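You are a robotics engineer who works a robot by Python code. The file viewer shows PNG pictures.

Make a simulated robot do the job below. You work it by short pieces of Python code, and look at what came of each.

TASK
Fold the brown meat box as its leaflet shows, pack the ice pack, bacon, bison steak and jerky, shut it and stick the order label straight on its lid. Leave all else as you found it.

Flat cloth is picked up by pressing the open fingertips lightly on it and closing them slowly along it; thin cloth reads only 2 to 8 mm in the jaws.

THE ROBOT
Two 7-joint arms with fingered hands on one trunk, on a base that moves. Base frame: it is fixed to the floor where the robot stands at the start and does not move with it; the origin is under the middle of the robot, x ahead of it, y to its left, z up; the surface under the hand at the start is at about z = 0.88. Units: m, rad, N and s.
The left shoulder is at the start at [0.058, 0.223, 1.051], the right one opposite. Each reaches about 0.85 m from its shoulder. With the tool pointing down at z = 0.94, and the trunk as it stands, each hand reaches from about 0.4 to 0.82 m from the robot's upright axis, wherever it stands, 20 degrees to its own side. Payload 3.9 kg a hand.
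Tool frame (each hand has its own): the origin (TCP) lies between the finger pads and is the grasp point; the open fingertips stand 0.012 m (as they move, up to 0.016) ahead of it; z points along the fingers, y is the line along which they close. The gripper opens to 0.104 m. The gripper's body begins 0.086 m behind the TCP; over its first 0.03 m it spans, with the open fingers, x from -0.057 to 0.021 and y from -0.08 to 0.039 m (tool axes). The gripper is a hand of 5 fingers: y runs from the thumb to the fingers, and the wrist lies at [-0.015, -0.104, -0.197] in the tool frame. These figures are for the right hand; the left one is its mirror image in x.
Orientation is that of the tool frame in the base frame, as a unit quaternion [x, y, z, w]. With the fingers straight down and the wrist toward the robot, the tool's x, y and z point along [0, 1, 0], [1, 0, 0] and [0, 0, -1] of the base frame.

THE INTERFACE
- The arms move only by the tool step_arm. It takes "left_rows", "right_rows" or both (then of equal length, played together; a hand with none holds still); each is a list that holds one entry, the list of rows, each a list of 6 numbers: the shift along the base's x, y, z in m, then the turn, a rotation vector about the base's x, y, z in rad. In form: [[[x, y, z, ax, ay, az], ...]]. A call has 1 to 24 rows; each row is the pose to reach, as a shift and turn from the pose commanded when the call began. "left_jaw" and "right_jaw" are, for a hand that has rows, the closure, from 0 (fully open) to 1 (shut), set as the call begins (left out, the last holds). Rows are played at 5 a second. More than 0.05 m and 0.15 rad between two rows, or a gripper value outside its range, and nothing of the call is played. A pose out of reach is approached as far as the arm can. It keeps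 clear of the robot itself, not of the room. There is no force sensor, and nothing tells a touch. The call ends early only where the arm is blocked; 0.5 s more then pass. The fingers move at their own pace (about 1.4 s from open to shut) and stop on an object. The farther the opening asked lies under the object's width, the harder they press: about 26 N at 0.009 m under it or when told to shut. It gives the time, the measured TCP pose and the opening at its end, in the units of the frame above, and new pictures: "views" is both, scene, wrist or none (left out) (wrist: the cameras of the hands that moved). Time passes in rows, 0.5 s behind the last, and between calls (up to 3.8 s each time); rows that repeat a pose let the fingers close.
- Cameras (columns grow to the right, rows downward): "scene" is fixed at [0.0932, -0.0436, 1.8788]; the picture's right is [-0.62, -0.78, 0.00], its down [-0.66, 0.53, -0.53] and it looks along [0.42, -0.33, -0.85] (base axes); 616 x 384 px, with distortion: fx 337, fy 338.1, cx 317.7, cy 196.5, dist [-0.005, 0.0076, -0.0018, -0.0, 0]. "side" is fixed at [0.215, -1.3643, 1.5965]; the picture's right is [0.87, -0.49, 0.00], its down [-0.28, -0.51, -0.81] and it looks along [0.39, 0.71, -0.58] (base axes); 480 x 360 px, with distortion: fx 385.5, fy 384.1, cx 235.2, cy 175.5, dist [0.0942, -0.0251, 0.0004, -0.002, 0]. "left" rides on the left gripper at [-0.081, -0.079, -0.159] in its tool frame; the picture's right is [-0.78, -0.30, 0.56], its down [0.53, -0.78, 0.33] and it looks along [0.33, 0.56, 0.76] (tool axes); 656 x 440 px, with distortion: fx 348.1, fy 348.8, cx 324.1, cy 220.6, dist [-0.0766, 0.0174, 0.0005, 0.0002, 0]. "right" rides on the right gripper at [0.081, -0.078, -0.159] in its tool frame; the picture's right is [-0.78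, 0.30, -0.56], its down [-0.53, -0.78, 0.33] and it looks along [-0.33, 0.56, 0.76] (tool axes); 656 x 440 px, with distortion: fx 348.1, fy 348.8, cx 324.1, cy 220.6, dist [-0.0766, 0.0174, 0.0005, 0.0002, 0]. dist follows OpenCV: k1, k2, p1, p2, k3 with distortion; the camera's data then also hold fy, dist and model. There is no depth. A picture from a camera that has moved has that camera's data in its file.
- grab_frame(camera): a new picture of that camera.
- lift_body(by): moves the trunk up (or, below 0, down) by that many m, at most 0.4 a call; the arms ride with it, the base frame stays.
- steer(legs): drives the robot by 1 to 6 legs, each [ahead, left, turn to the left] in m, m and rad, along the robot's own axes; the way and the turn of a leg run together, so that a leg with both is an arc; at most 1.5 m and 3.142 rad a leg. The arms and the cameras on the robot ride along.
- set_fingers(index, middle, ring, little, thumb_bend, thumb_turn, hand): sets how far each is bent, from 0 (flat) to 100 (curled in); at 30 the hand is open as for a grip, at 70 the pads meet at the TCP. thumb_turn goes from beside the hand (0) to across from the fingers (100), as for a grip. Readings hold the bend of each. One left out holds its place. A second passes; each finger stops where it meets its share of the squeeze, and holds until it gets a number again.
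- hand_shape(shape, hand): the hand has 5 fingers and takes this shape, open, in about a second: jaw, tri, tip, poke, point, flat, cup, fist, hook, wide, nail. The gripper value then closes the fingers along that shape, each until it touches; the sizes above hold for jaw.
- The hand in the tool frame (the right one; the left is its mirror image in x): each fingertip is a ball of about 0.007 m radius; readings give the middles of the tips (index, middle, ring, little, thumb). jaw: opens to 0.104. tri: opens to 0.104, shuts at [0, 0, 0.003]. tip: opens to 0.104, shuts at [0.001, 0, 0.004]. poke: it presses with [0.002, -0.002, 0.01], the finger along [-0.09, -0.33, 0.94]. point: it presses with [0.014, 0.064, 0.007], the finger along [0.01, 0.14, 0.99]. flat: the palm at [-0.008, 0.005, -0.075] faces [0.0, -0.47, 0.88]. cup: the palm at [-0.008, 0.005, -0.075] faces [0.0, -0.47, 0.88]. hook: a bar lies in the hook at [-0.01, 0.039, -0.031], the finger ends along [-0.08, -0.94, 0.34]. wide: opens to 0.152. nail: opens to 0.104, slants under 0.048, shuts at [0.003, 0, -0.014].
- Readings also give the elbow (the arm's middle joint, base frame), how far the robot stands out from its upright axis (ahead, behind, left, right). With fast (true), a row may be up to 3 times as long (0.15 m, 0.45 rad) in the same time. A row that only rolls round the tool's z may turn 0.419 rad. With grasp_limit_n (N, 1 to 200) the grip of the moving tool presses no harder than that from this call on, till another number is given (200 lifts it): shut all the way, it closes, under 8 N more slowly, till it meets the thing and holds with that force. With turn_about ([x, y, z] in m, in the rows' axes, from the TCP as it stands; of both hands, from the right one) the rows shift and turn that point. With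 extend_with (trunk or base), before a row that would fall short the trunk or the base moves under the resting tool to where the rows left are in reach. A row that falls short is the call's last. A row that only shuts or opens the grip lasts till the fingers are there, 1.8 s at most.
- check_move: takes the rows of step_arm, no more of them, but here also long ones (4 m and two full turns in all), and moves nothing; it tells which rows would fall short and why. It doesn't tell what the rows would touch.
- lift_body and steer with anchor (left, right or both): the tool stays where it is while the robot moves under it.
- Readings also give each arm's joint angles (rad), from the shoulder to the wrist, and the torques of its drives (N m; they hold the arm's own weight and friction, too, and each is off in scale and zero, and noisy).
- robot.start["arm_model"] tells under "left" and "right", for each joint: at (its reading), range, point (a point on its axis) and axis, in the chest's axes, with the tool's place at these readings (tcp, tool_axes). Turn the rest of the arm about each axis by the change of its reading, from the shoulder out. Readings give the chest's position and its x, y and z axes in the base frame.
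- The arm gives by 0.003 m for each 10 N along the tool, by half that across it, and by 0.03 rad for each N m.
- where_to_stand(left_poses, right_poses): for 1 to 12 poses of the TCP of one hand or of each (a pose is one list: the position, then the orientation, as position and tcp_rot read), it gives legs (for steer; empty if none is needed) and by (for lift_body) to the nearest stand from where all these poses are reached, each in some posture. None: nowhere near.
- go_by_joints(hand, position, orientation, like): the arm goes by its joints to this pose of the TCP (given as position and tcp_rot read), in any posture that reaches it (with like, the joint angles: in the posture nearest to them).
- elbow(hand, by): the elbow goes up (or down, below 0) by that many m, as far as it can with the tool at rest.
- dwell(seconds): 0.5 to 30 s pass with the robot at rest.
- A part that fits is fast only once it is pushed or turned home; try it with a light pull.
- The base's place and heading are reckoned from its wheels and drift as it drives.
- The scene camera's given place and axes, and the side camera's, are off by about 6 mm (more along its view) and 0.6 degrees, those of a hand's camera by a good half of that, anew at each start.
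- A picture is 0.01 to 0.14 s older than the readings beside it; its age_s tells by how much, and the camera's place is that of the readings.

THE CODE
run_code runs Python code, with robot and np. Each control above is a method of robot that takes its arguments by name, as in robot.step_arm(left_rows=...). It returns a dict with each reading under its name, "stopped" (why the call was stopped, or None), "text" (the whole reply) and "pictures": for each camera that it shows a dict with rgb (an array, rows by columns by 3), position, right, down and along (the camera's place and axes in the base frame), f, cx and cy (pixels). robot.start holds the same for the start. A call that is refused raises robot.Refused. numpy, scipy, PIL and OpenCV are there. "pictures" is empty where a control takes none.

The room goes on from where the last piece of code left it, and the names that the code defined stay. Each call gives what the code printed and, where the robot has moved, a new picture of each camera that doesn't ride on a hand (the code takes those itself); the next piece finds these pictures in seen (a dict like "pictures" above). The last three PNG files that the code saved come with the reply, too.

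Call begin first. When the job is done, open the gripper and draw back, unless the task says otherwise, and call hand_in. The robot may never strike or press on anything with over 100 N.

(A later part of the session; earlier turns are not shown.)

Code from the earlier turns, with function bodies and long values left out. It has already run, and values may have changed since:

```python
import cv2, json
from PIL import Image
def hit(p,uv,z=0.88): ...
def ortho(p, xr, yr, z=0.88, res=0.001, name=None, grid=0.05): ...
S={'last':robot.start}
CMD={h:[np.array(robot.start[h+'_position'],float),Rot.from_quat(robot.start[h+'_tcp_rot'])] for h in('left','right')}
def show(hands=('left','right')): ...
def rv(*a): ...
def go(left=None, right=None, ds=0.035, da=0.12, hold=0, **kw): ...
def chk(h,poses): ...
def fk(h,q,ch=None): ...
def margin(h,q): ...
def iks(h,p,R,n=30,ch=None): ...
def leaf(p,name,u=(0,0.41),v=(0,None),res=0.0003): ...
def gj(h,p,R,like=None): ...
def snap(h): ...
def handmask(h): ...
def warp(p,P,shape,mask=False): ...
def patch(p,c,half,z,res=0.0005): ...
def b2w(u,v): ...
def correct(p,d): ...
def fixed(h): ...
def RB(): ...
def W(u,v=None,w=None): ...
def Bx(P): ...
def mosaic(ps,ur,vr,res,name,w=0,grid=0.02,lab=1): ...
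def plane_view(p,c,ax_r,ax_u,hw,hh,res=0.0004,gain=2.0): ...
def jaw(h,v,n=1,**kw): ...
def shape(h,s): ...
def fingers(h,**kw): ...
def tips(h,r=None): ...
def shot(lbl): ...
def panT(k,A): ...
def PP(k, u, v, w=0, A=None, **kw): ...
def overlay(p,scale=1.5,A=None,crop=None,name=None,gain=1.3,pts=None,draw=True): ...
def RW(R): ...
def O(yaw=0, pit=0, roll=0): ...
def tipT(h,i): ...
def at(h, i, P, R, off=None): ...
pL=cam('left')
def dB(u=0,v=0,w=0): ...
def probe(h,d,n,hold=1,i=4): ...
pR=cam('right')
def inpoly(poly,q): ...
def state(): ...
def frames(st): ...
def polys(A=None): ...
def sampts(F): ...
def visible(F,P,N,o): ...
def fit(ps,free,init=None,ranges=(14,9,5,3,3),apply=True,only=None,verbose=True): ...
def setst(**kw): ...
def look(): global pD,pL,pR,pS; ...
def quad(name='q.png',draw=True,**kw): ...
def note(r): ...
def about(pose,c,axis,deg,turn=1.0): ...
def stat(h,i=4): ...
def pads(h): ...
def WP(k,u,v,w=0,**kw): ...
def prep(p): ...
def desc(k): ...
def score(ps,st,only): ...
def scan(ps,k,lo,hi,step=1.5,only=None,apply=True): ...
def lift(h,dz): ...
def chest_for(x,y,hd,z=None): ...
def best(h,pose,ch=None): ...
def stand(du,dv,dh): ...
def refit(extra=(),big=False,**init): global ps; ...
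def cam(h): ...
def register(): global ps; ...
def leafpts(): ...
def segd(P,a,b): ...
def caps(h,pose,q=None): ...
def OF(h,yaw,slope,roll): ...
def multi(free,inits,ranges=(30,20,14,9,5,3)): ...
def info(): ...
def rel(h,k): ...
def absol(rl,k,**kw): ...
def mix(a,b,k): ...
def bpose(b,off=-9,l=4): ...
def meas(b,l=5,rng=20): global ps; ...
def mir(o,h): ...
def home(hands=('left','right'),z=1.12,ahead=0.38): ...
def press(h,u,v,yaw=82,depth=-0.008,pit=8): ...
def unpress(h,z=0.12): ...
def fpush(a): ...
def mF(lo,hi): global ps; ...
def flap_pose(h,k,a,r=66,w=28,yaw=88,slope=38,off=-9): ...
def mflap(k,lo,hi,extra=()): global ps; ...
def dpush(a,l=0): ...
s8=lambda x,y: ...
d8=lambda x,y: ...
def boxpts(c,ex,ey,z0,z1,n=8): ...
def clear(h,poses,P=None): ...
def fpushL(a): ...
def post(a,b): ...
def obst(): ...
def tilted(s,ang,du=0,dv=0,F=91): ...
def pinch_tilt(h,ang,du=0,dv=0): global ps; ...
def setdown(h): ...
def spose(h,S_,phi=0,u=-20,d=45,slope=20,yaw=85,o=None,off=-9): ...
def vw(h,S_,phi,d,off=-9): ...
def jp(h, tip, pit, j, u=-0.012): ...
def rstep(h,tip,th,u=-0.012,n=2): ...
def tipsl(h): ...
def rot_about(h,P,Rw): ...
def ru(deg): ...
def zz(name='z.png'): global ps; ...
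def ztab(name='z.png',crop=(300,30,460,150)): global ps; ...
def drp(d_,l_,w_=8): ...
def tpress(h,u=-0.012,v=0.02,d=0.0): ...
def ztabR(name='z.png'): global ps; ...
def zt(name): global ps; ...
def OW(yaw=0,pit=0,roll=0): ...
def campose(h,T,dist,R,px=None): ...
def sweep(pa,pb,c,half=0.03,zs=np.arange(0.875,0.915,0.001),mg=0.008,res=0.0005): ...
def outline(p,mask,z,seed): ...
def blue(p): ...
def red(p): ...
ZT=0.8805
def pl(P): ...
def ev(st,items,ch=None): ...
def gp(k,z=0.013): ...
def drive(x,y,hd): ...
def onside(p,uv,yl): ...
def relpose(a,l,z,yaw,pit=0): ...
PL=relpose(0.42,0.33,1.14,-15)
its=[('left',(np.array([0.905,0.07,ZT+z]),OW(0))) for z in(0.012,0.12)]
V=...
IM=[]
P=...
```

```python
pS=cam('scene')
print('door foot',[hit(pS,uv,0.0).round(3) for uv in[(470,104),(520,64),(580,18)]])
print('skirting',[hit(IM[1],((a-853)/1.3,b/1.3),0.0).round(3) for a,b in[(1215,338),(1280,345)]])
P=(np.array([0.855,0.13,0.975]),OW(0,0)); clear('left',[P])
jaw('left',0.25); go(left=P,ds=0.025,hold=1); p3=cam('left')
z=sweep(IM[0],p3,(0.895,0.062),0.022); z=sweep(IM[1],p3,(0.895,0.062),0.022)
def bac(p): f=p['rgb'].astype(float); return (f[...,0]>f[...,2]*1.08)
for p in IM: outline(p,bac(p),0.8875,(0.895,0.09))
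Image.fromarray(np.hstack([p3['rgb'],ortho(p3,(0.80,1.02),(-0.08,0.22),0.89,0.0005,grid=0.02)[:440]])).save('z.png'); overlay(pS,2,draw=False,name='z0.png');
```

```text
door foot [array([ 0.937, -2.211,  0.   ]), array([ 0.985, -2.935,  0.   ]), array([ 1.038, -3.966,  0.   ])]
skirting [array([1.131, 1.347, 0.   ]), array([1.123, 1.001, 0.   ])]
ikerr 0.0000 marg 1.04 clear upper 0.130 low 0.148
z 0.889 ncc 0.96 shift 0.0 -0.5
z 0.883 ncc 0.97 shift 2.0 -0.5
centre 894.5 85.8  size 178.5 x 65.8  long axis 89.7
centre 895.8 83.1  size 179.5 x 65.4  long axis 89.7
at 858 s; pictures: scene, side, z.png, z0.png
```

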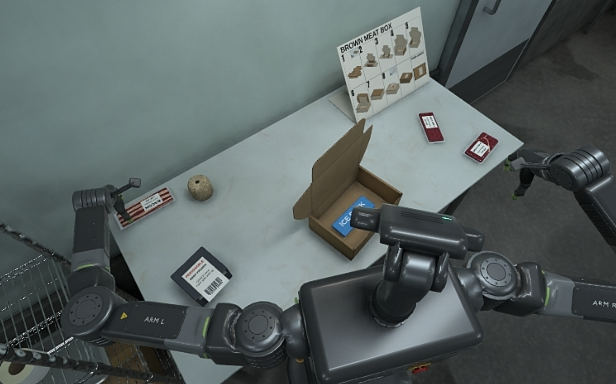

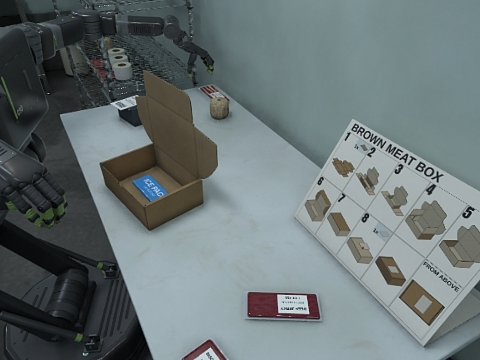

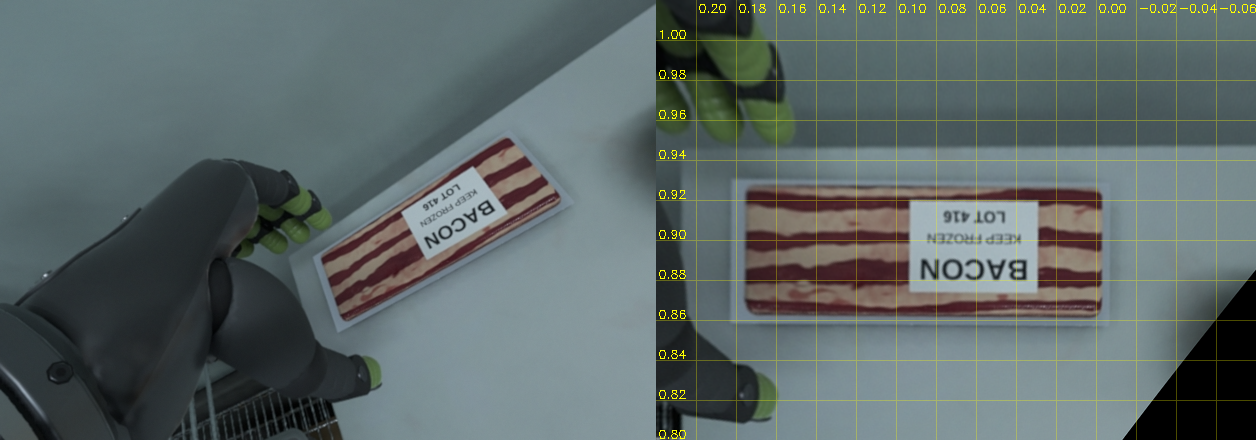

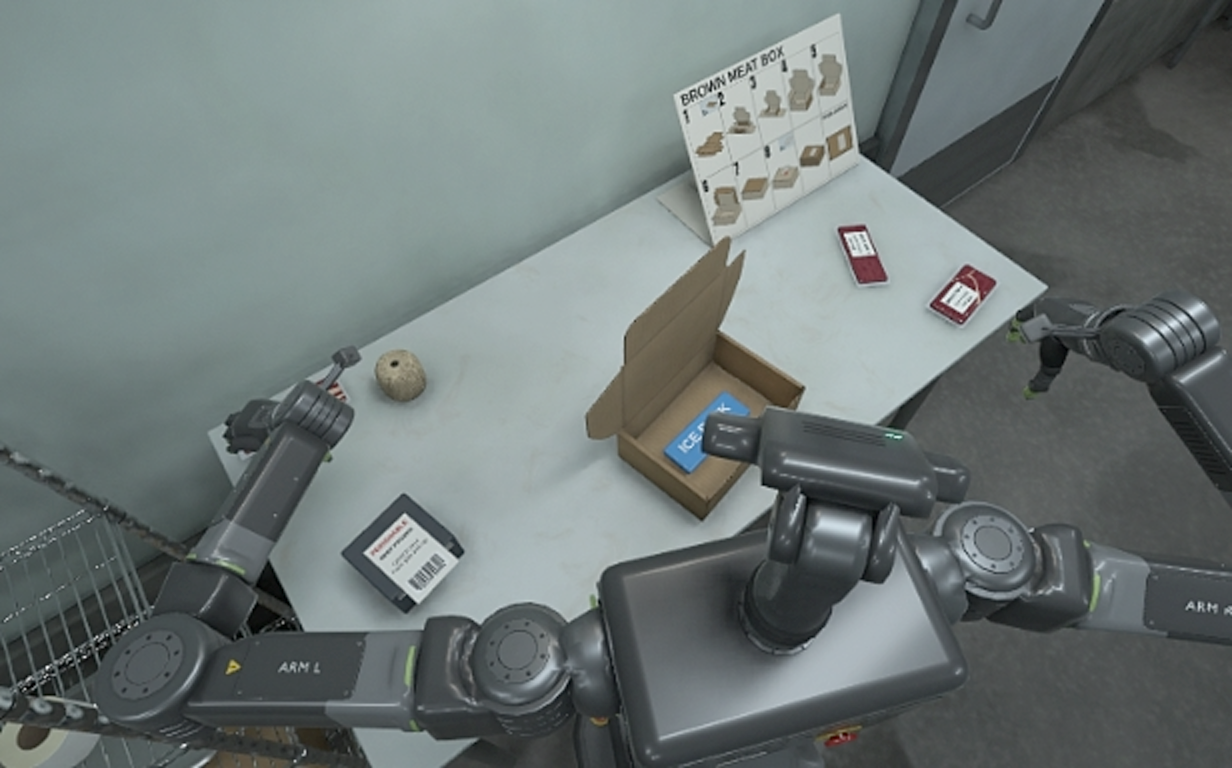

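```python
print('skirting in scene',[hit(pS,(a/2,b/2),0.0).round(3) for a,b in[(150,625),(205,590)]],[hit(pS,(a/2,b/2),0.1).round(3) for a,b in[(150,570),(205,535)]])
jaw('left',0.21,n=2)
Rg=OW(-0.3); c=np.array([0.8950,0.082,ZT])
go(left=(c+[-0.01,0,0.06],Rg),ds=0.02); go(left=(c+[0,0,0.03],Rg),ds=0.008,hold=1); show(['left']); print((tips('left')*1000).round(1))
pa=cam('left')
go(left=(c+[0,0,0.0135],Rg),ds=0.006,hold=1); show(['left']); print((tips('left')*1000).round(1))
pb=cam('left')
Image.fromarray(np.hstack([overlay(p,2,crop=(200,100,600,440),draw=False) for p in(pa,pb)])).save('z.png')
```

```text
skirting in scene [array([ 1.218,  0.749, -0.   ]), array([1.221, 0.598, 0.   ])] [array([1.303, 0.662, 0.1  ]), array([1.31 , 0.512, 0.1  ])]
left pos [0.8958 0.0819 0.9098] err [ 0.0008 -0.0001 -0.0007] rerr [-0.0042  0.0014  0.001 ] open 0.0814 q [ 1.328  1.056 -1.52   0.909  1.346 -0.742  0.391] elb [0.5022, 0.1586, 1.1735]
t 861.1 base [0.1335, -0.2197, -0.422] chest [0.1032, -0.2093, 1.2166]
[[944.   75.9 905.7]
 [943.9  92.3 905.3]
 [945.1 108.8 908.6]
 [941.8 124.5 923.1]
 [846.6  81.7 906.6]]
left pos [0.8967 0.0822 0.8939] err [ 0.0017  0.0002 -0.0001] rerr [-0.0042  0.0014  0.001 ] open 0.0814 q [ 1.293  1.035 -1.515  0.874  1.356 -0.709  0.379] elb [0.5056, 0.1524, 1.1669]
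t 862.0 base [0.1335, -0.2197, -0.422] chest [0.1032, -0.2094, 1.2166]
[[944.9  76.2 889.8]
 [944.8  92.6 889.4]
 [946.  109.1 892.7]
 [942.7 124.8 907.2]
 [847.5  82.  890.7]]
at 862 s; pictures: scene, side, z.png
```

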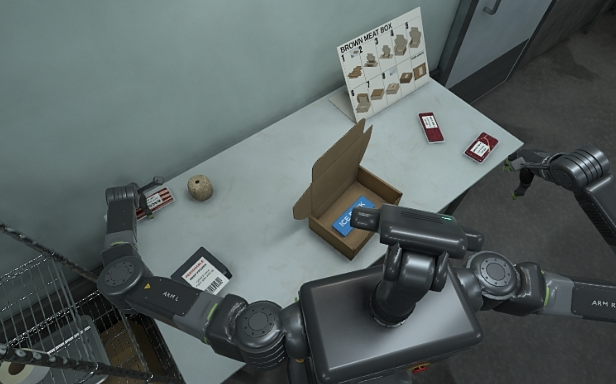

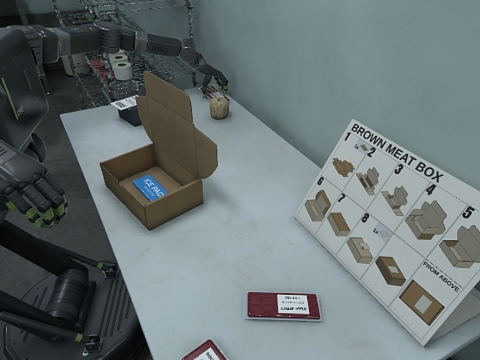

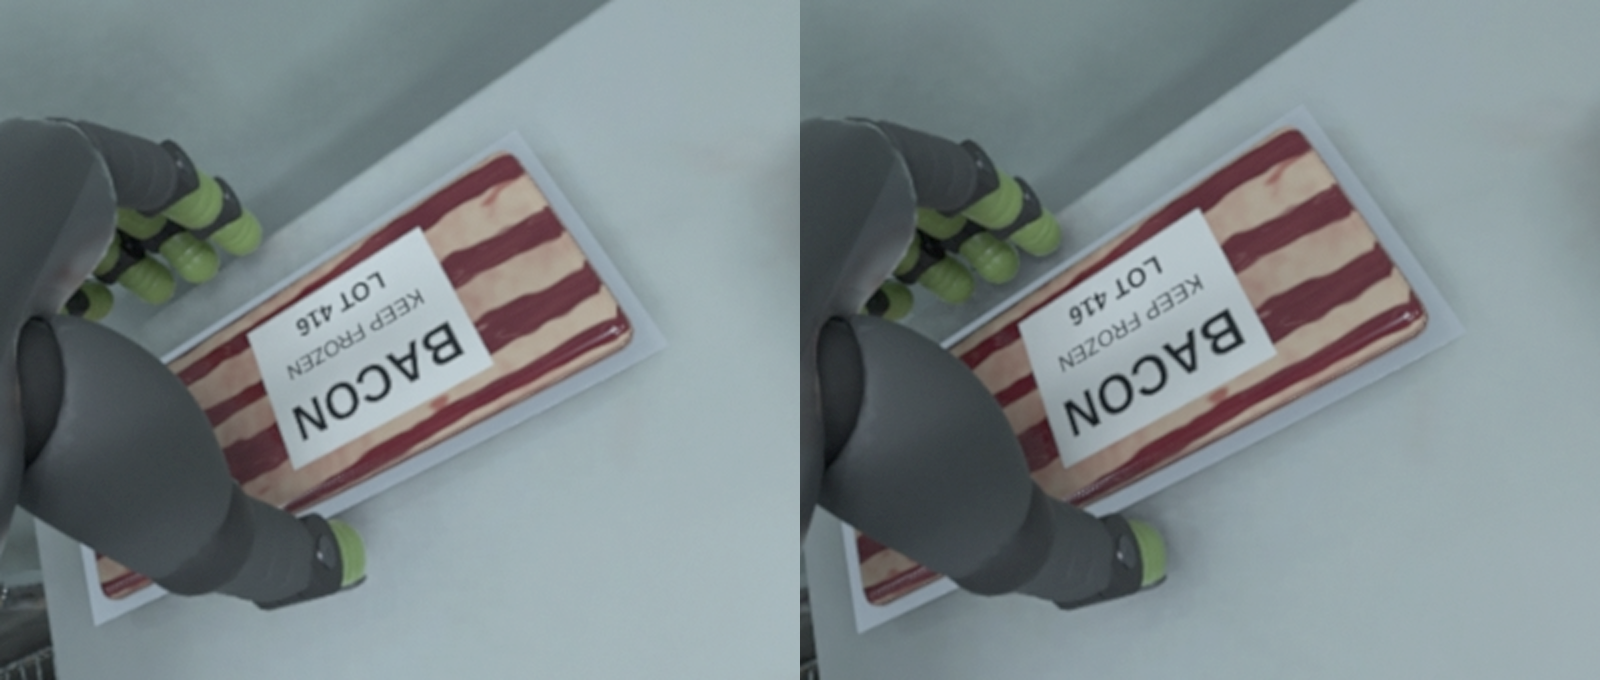

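```python
go(left=(CMD['left'][0]+[-0.001,0,-0.0028],None),hold=1); show(['left']); print((tips('left')*1000).round(1))
jaw('left',0.53,n=5); print(S['last']['left_opening'],(tips('left')*1000).round(1))
pa=cam('left')
go(left=(CMD['left'][0]+[0,0,0.03],None),ds=0.006,hold=1); print(S['last']['left_opening'],np.round(S['last']['left_fingertips'],4))
pb=cam('left')
Image.fromarray(np.hstack([overlay(p,2,crop=(200,100,600,440),draw=False) for p in(pa,pb)])).save('z.png')
```

```text
left pos [0.8949 0.082  0.8922] err [0.0009 0.     0.001 ] rerr [-0.0057  0.      0.0024] open 0.0817 q [ 1.288  1.04  -1.517  0.887  1.347 -0.703  0.391] elb [0.5023, 0.1543, 1.1615]
t 862.5 base [0.1335, -0.2197, -0.422] chest [0.1029, -0.2095, 1.2166]
[[943.1  76.  888.1]
 [943.7  92.8 888.6]
 [944.2 109.  891. ]
 [940.8 124.6 905.5]
 [845.7  81.7 888.9]]
0.0551 [[932.8  76.2 888.3]
 [932.7  92.9 888.3]
 [932.9 109.6 892.7]
 [928.7 124.5 903.3]
 [858.3  81.7 888.7]]
0.0554 [[-0.0061  0.0366  0.0034]
 [ 0.0111  0.038   0.0039]
 [ 0.0278  0.0381 -0.0006]
 [ 0.0427  0.0339 -0.0112]
 [-0.0003 -0.0364  0.0029]]
at 866 s; pictures: scene, side, z.png
```

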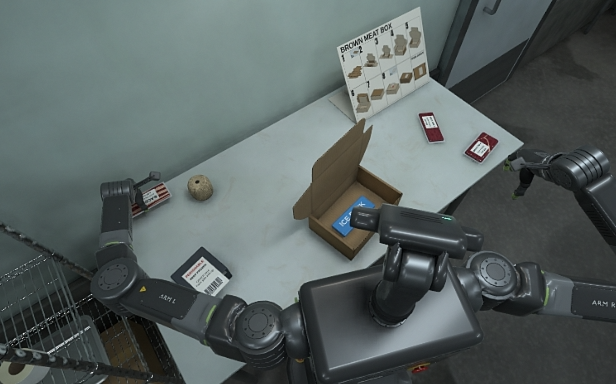

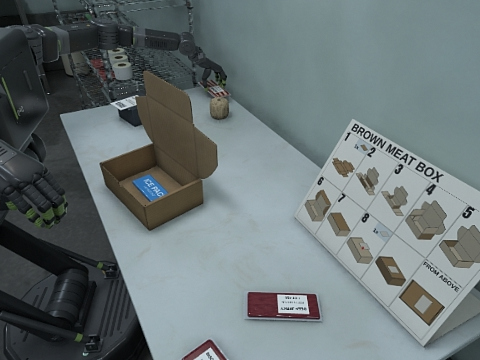

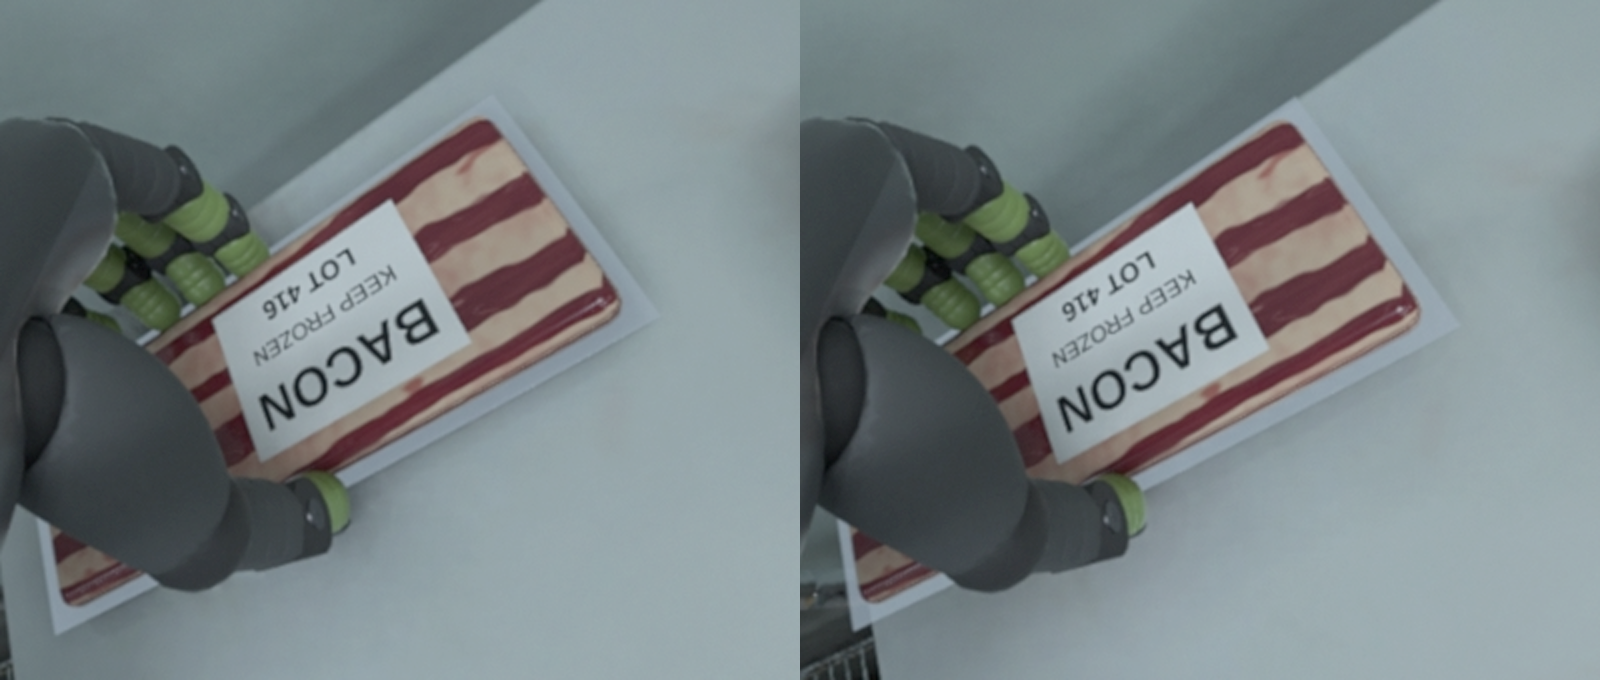

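```python
P=relpose(0.42,0.36,1.10,5); print(P[0].round(3))
path=[(CMD['left'][0]+[-0.03,-0.01,0.12],CMD['left'][1]),(np.array([0.75,0.0,1.08]),OW(-8)),P]
clear('left',path)
go(left=path,ds=0.025,da=0.08,hold=1); print(S['last']['left_opening'])
drive(-0.02,-0.22,-0.42)
drive(-0.02,-0.22,0.08); print(S['last']['left_opening'])
P=relpose(0.36,0.34,1.10,-10); print(chk('left',[P])[:100]); go(left=P,ds=0.025,da=0.08)
drive(-0.03,-0.55,0.08); print(S['last']['left_opening']); show()
ps=look(); quad()
```

```text
[ 0.664 -0.063  1.1  ]
ikerr 0.0000 marg 0.94 clear upper 0.144 low 0.214
ikerr 0.0000 marg 0.73 clear upper 0.123 low 0.253
ikerr 0.0000 marg 0.42 clear upper 0.122 low 0.271
0.0556
base [-0.0249, -0.2194, -0.422] None [0.494, 0.347, 0.612, 0.595]
base [-0.0233, -0.2235, 0.08] None [0.495, 0.346, 0.612, 0.595]
0.0557
every row is in reach
left fingertips at the last pose, as now bent (base frame): [[0.345, 0.135, 1.
base [-0.0223, -0.5517, 0.087] None [0.431, 0.346, 0.617, 0.595]
0.0557
left pos [ 0.3018 -0.1834  1.0998] err [0. 0. 0.] rerr [0. 0. 0.] open 0.0557 q [ 1.571  1.59  -1.258  2.285  1.438 -1.241  0.56 ] elb [-0.0458, 0.0014, 1.2271]
right pos [ 0.2626 -0.9866  1.1495] err [0. 0. 0.] rerr [0. 0. 0.] open 0.0721 q [ 1.567  2.03  -1.03   2.339  1.545 -1.44   0.679] elb [-0.0937, -1.0816, 1.2319]
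t 878.2 base [-0.0223, -0.5517, 0.087] chest [-0.055, -0.555, 1.221]
at 878 s; pictures: scene, side, q.png
```

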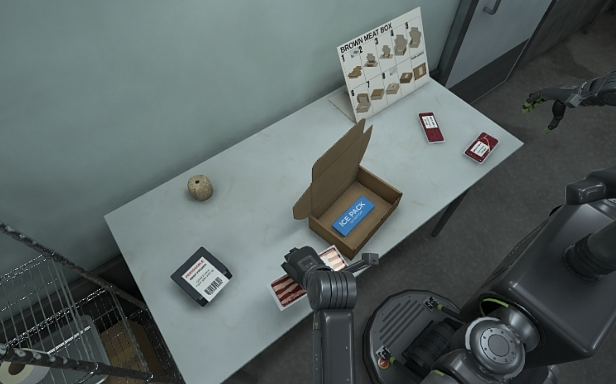

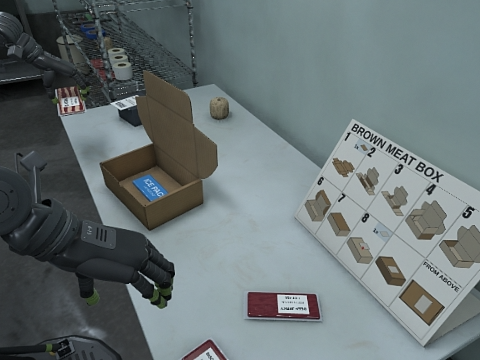

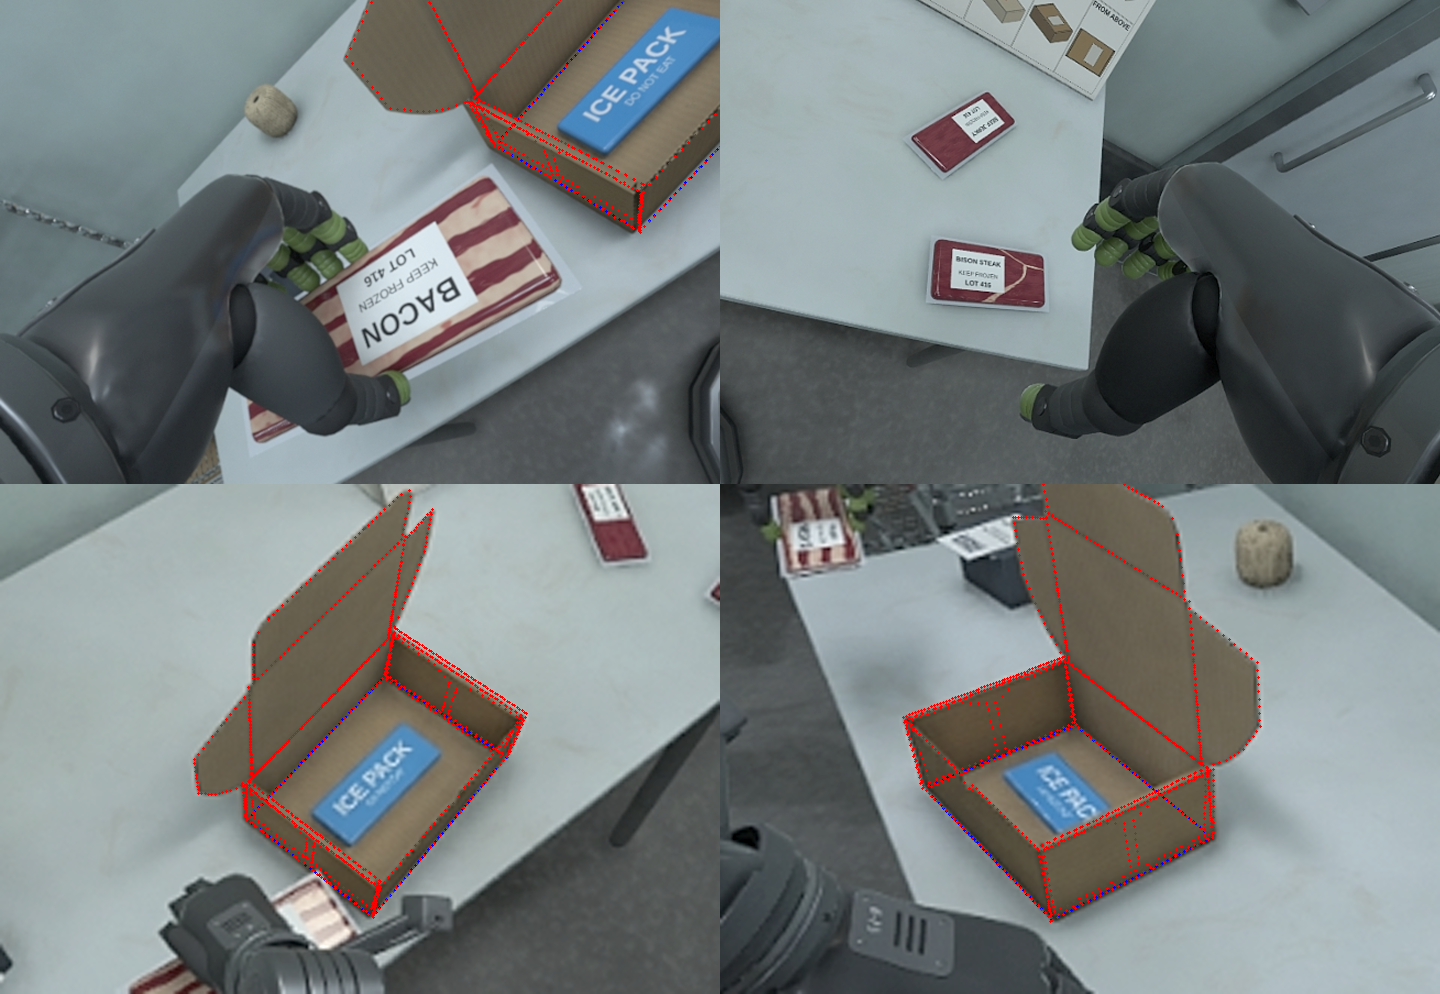

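```python
register()
path=[(W(-0.03,0.12,0.17),O(-5,0)),(W(0.0,-0.004,0.125),O(0,0))]; clear('left',path)
go(left=path,ds=0.025,da=0.08,hold=1)
register()
zc=S['last']['left_position'][2]-0.004
c_=np.array([hit(pL,uv,zc) for uv in[(445,158),(513,257),(231,402)]]); print(Bx(c_)*1000)
overlay(pL,2,draw=True,name='z.png');
Image.fromarray(ortho(pL,(0.33,0.53),(-0.60,-0.32),zc,0.0005,grid=0.02)).save('z0.png')
```

```text
fit n 171 med 0.45 x=433.7(0.2) y=-455.2(0.2) th=12.5(0.1)
fit n 838 med 0.01 x=431.2(0.3) y=-459.3(0.4) th=11.7(0.1)
ikerr 0.0000 marg 0.27 clear palmL 0.319 low 0.225
ikerr 0.0000 marg 0.36 clear upper 0.287 low 0.180
fit n 157 med 1.38 x=433.2(0.3) y=-455.3(0.2) th=11.2(0.1)
fit n 565 med 0.02 x=434.0(0.3) y=-455.2(0.5) th=12.1(0.2)
[[ 31.794  -91.1145 121.2   ]
 [-30.5762 -91.9359 121.2   ]
 [-33.7672  88.7328 121.2   ]]
at 882 s; pictures: scene, side, z.png, z0.png
```

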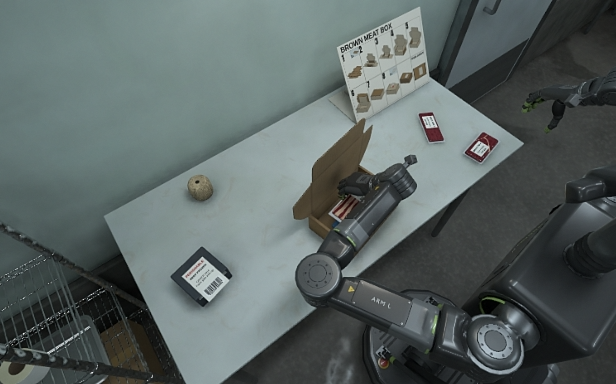

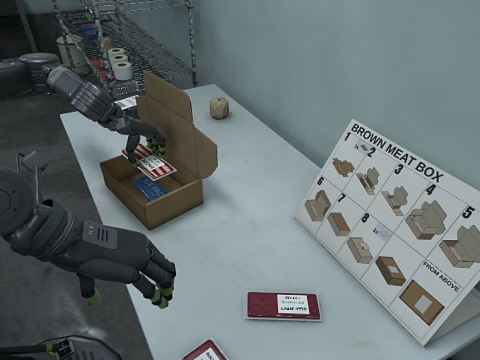

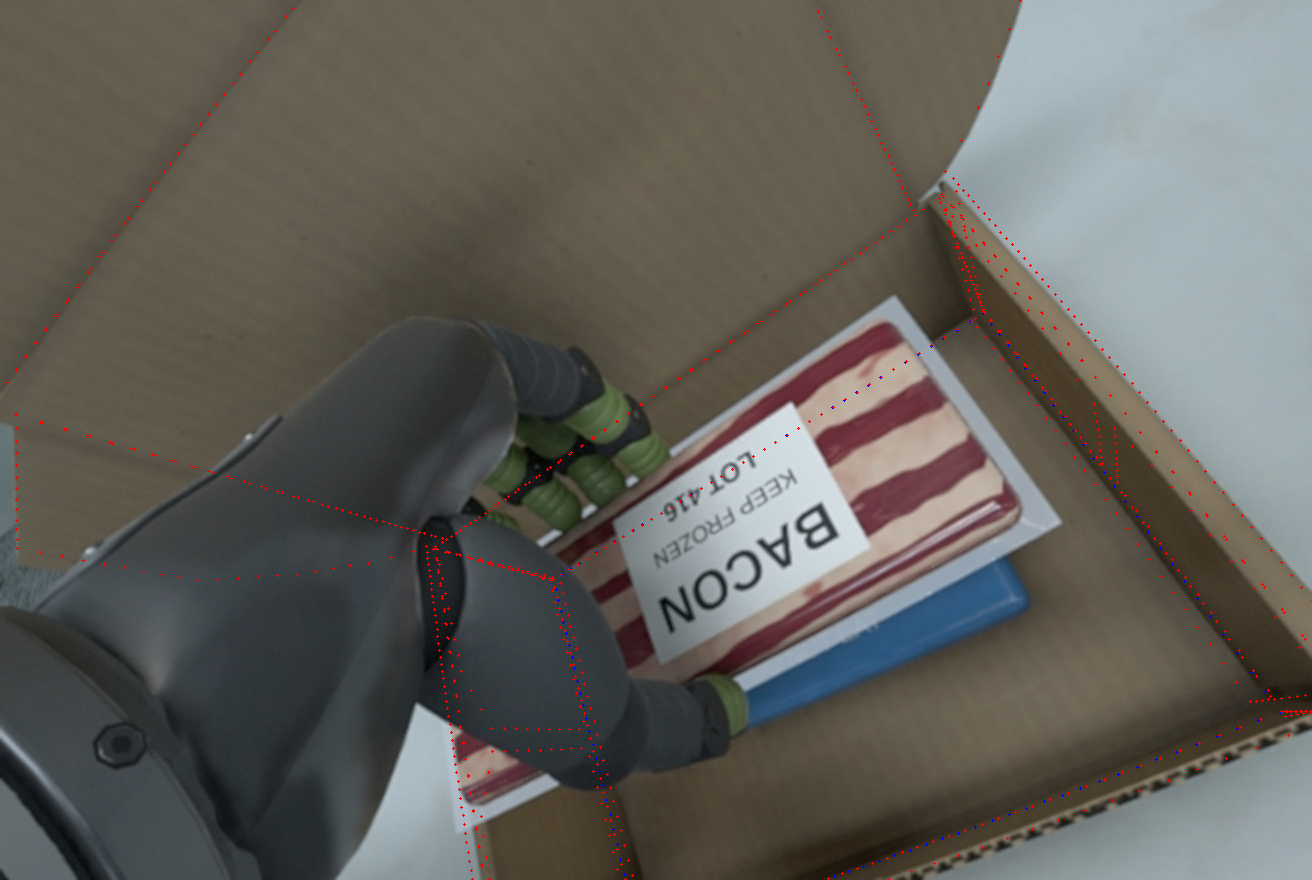

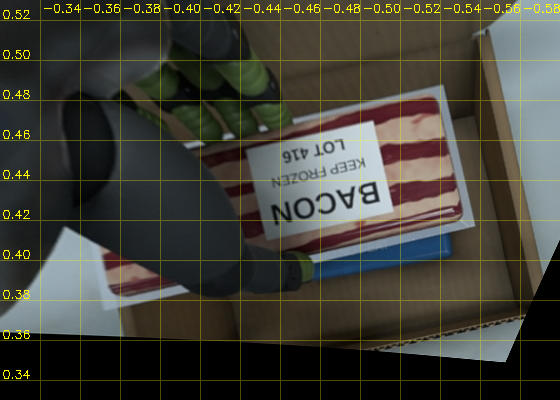

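```python
fit(ps,['x','y','th','SL','SR','F'],init=dict(SR=88,SL=88,th=12),ranges=(9,5,3))
go(left=(W(0.005,-0.003,0.045),O(0,0)),ds=0.015)
go(left=(W(0.005,-0.003,0.031),O(0,0)),ds=0.005,hold=1); stat('left',1)
go(left=(W(0.005,-0.003,0.0265),O(0,0)),ds=0.003,hold=1); stat('left',1)
jaw('left',0.25,n=3)
go(left=(CMD['left'][0]+[0,0,0.03],None),ds=0.01)
go(left=(W(-0.01,0.03,0.16),O(-3,0)),ds=0.025,hold=1)
refit(['SL','SR','F','B']); quad(draw=False)
```

```text
fit n 729 med 0.24 x=433.8(0.2) y=-457.9(0.2) th=11.7(0.1) SL=86.9(0.5) SR=88.6(0.2) F=88.2(0.2)
l err [0.4 0.5 0.5] tip [43.3  8.7 28.8] tq [11.7, 0.13, 5.56, 0.64, -0.96, -0.11, -0.01]
l err [-0.1  0.5  0.5] tip [42.8  8.7 24.3] tq [11.33, 0.39, 5.28, 0.52, -0.64, -0.04, -0.09]
fit n 827 med 0.28 x=432.6(0.2) y=-457.6(0.2) th=12.0(0.1) SL=89.0(0.4) SR=89.1(0.2) F=88.8(0.2) B=90.2(0.1)
at 890 s; pictures: scene, side, q.png
```

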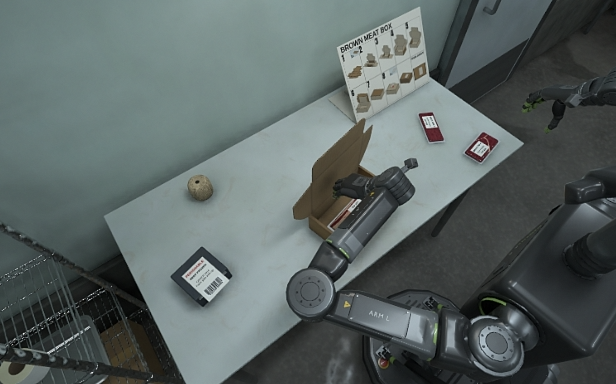

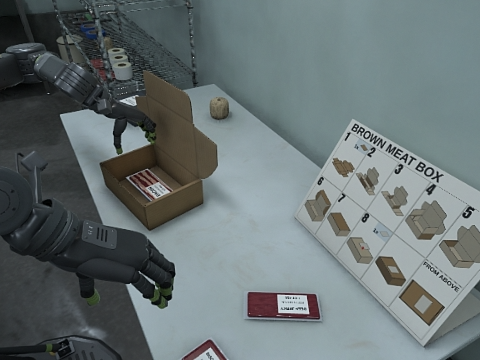

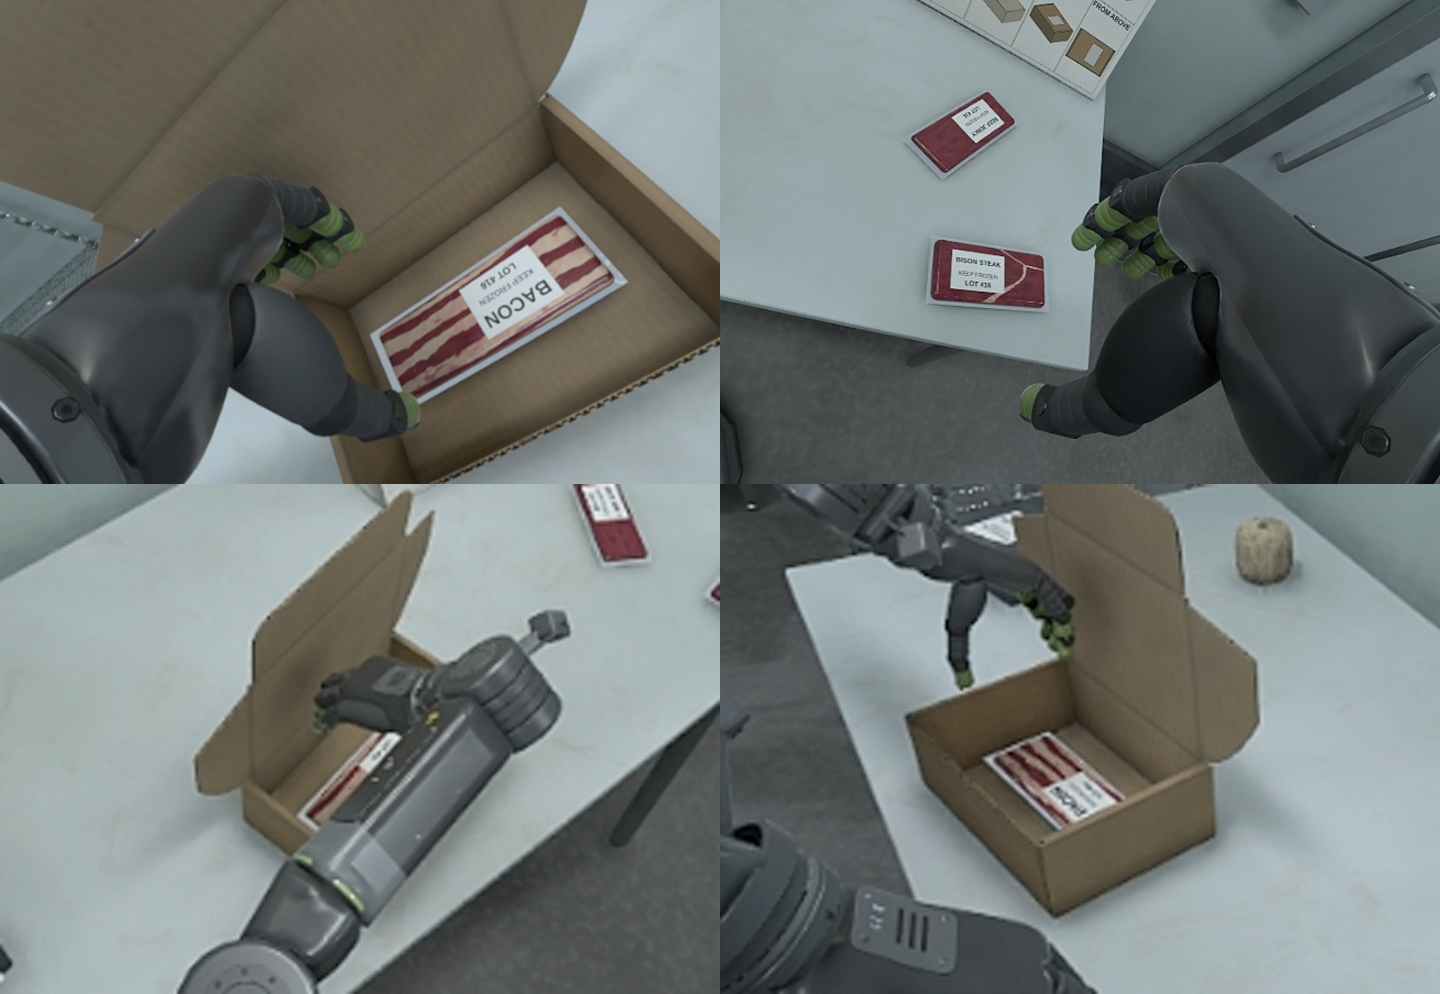

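```python
pB0=pL
go(left=(W(-0.04,0.27,0.21),O(-50,5)),ds=0.035,da=0.12,hold=1); pB1=cam('left')
cb=W(0.005,-0.025,0); sweep(pB0,pB1,cb,0.022,zs=np.arange(0.895,0.92,0.001))
jaw('right',0.17)
P=campose('right',(0.36,-1.034,0.89),0.27,OW(5,0),px=(190,250)); clear('right',[P]); go(right=P,ds=0.03,hold=1); p1=cam('right')
a=outline(p1,red(p1),0.892,(0.36,-1.034)); 
Rg=OW(a[4]+90); c=np.r_[a[:2],ZT]+Rg.apply([0.004,0,0])
go(right=(c+[0,0,0.05],Rg),ds=0.02); go(right=(c+[0,0,0.0145],Rg),ds=0.008,hold=1); show(['right']); print((tips('right')*1000).round(1))
p2=cam('right'); Image.fromarray(np.hstack([p1['rgb'],p2['rgb']])).save('z.png')
```

```text
z 0.908 ncc 0.89 shift -1.0 -0.5
ikerr 0.0000 marg 0.68 clear palmI 0.389 low 0.156
centre 369.0 -1031.1  size 137.1 x 68.3  long axis -79.8
right pos [ 0.368  -1.0267  0.8953] err [-0.0003  0.0005  0.0003] rerr [ 0.0031 -0.0026  0.0015] open 0.0847 q [ 1.363  1.737 -1.806  1.854  1.422 -0.48   0.08 ] elb [-0.0018, -1.1, 1.2263]
t 898.8 base [-0.0223, -0.5517, 0.087] chest [-0.0543, -0.5538, 1.2214]
[[  416.9 -1011.4   890.7]
 [  419.3 -1028.3   891.4]
 [  423.1 -1044.3   895. ]
 [  425.7 -1060.3   911.3]
 [  317.4 -1035.8   892. ]]
at 899 s; pictures: scene, side, z.png
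```

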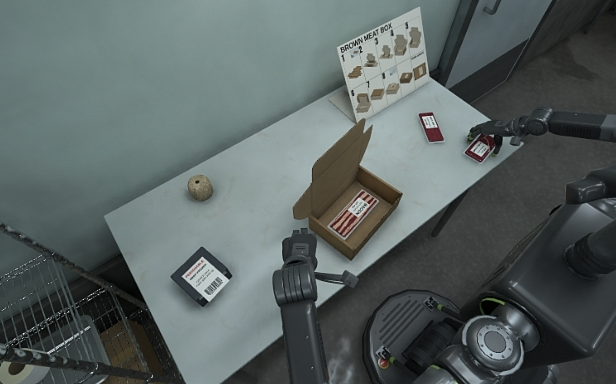

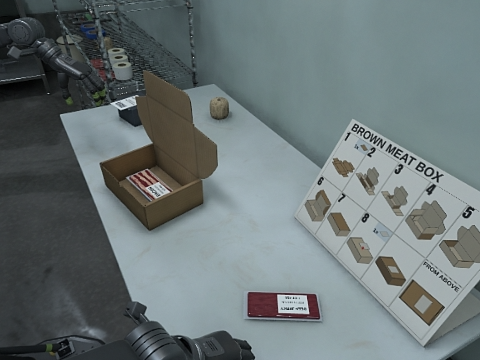

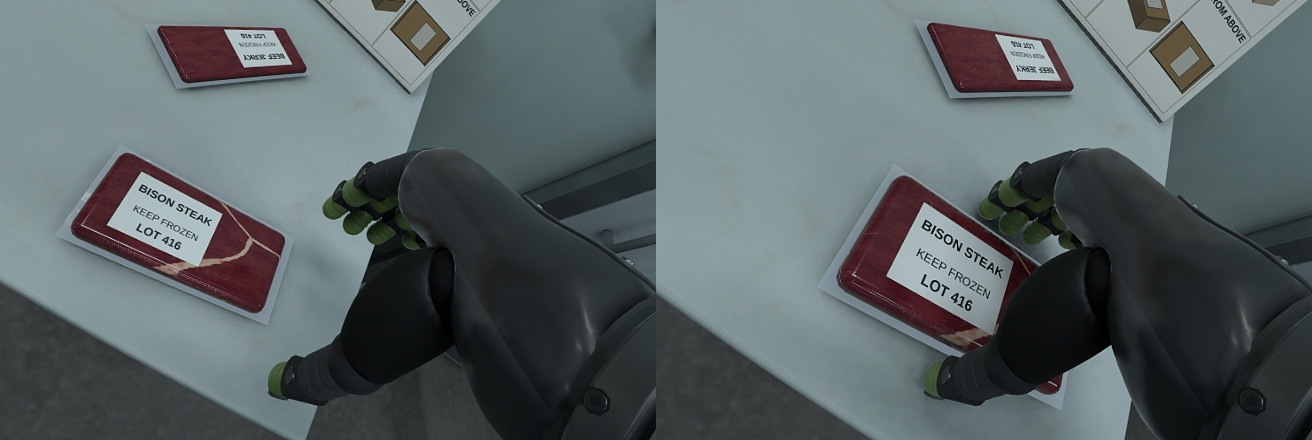

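```python
jaw('right',0.5,n=5); print(S['last']['right_opening'],(tips('right')*1000).round(1))
go(right=(CMD['right'][0]+[0,0,0.03],None),ds=0.006,hold=1); print(S['last']['right_opening'],np.round(S['last']['right_fingertips'],4))
pa=cam('right')
path=[(CMD['right'][0]+[0.01,0.02,0.10],None),(W(-0.01,-0.33,0.14),O(-1,0)),(W(0.003,0.004,0.135),O(0,0))]
go(right=path,ds=0.025,hold=1); print(S['last']['right_opening'])
refit(); quad(draw=False); Image.fromarray(np.hstack([pa['rgb'],pR['rgb']])).save('z.png')
```

```text
0.0597 [[  406.2 -1013.9   892.3]
 [  410.2 -1029.4   891.3]
 [  412.5 -1046.6   895.7]
 [  411.  -1061.5   907.5]
 [  329.4 -1032.9   892.7]]
0.0599 [[ 0.0058  0.0398  0.0033]
 [-0.0111  0.0405  0.0036]
 [-0.0275  0.0401 -0.0002]
 [-0.0419  0.036  -0.012 ]
 [ 0.0008 -0.0392  0.0027]]
0.0595
fit n 1002 med 0.32 x=433.8(0.2) y=-454.9(0.1) th=12.3(0.1)
at 910 s; pictures: scene, side, q.png, z.png
```

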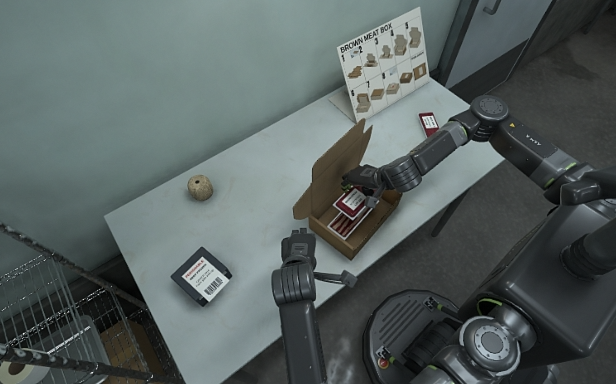

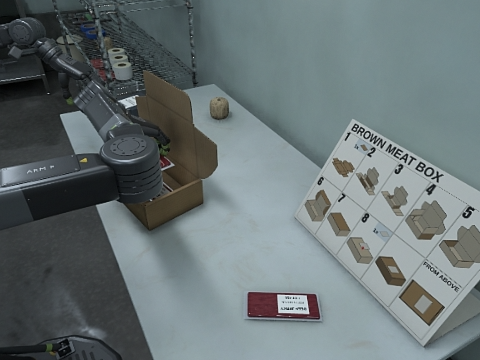

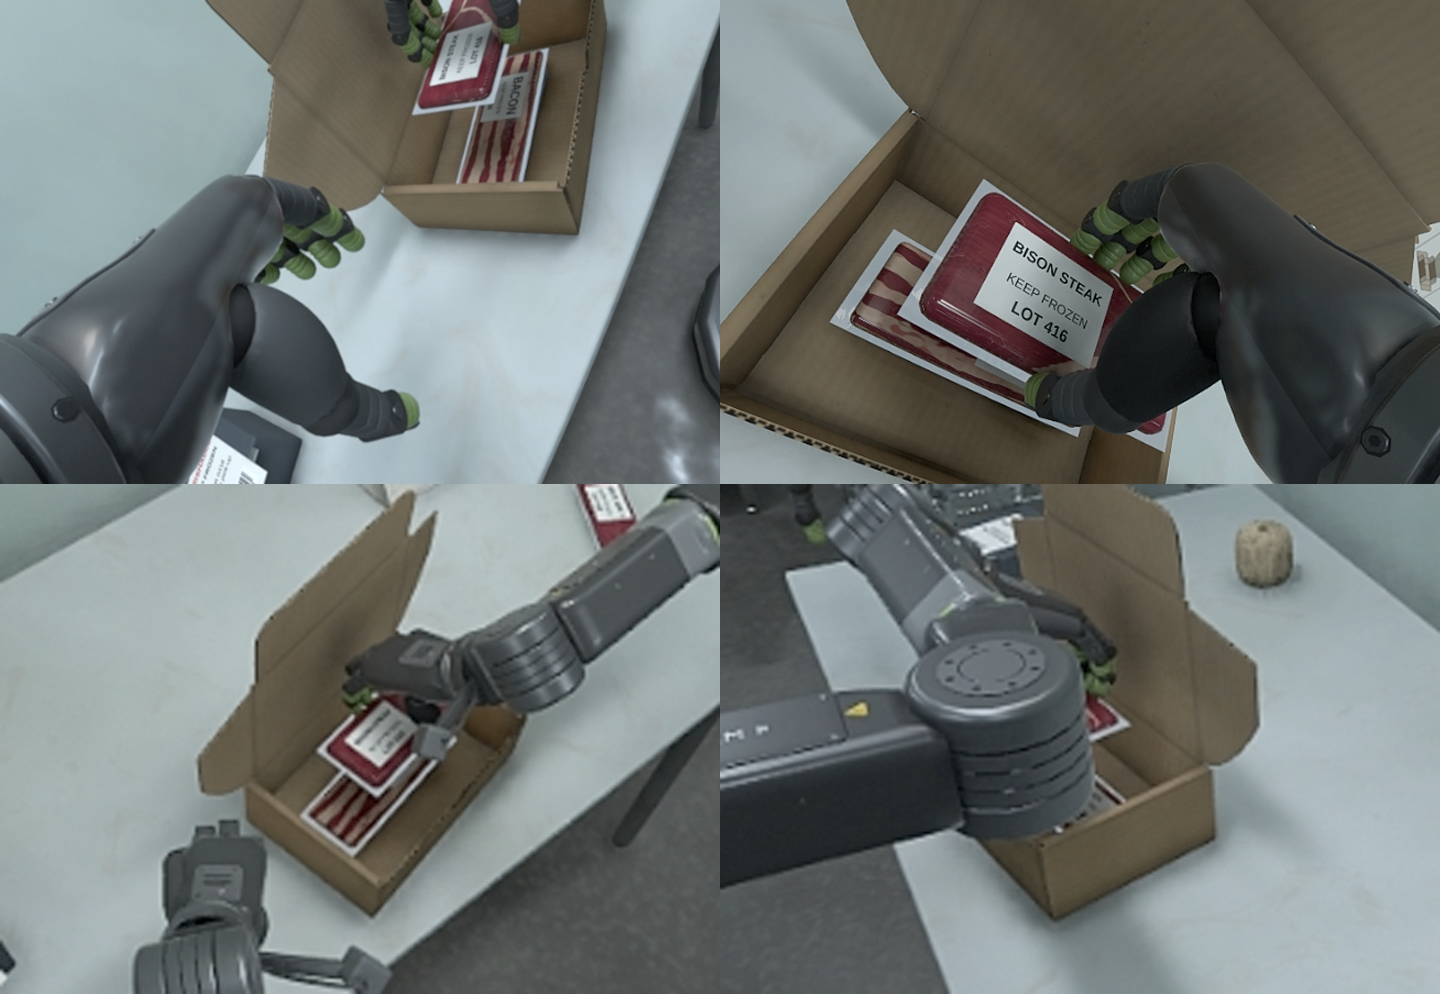

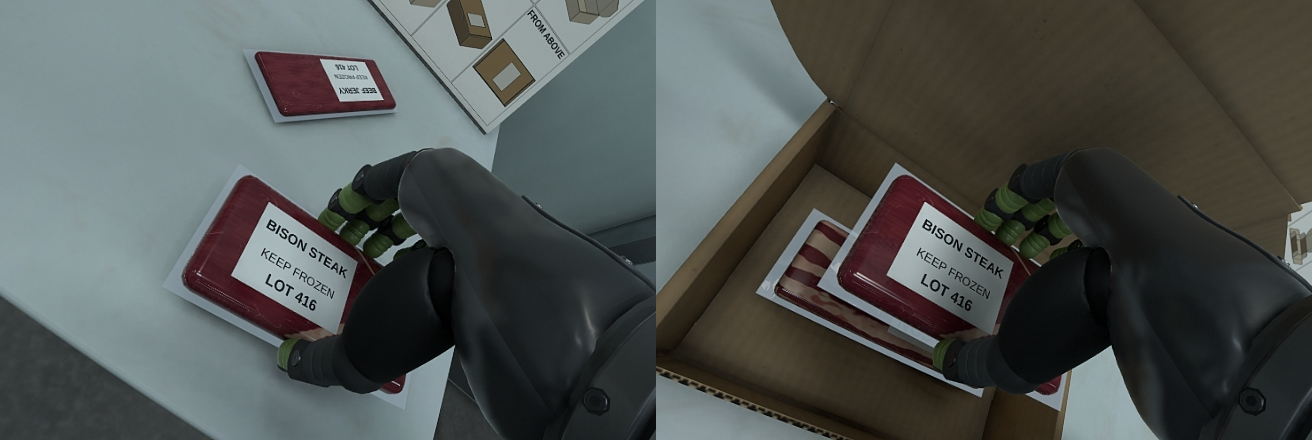

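```python
go(right=(W(0.004,0.003,0.06),O(0,0)),ds=0.015)
go(right=(W(0.004,0.003,0.045),O(0,0)),ds=0.005,hold=1); stat('right',1)
go(right=(W(0.004,0.003,0.040),O(0,0)),ds=0.003,hold=1); stat('right',1)
jaw('right',0.2,n=3)
go(right=(CMD['right'][0]+[0,0,0.03],None),ds=0.01)
go(right=(W(-0.01,-0.03,0.16),O(0,0)),ds=0.025,hold=1)
refit(); quad(draw=False)
sweep(pR,pL,W(0.004,0.02,0),0.022,zs=np.arange(0.915,0.94,0.001))
a=outline(pR,red(pR),0.92,W(0.004,0.0,0)[:2]); print(Bx(np.r_[a[:2],0.92])*1000)
P=campose('right',(0.555,-0.96,0.888),0.28,OW(50,0),px=(190,250)); path=[(W(-0.01,-0.33,0.16),O(10,0)),P]; clear('right',path); print(chk('right',path)[:250])
```

```text
r err [ 1.2  0.7 -0.1] tip [45.3 -6.5 40.7] tq [15.28, -0.99, 7.36, 1.55, -0.98, 0.04, 0.08]
r err [-1.3  0.5  3.2] tip [43.2 -6.7 39.1] tq [12.44, -1.13, 5.48, 1.03, -0.34, 0.1, -0.02]
fit n 1077 med 0.30 x=433.1(0.1) y=-455.1(0.1) th=12.4(0.1)
z 0.928 ncc 0.79 shift -1.0 -1.0
centre 436.6 -454.8  size 139.3 x 69.5  long axis -78.4
[ 3.5137 -0.4598 38.4   ]
ikerr 0.0000 marg 0.64 clear palmL 0.277 low 0.215
ikerr 0.0001 marg 0.30 clear palmL 0.162 low 0.163
every row is in reach
right fingertips at the last pose, as now bent (base frame): [[0.616, -0.973, 0.987], [0.629, -0.984, 0.987], [0.641, -0.994, 0.991], [0.653, -1.003, 1.006], [0.557, -1.053, 0.988]]
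at 917 s; pictures: scene, side, q.png
```

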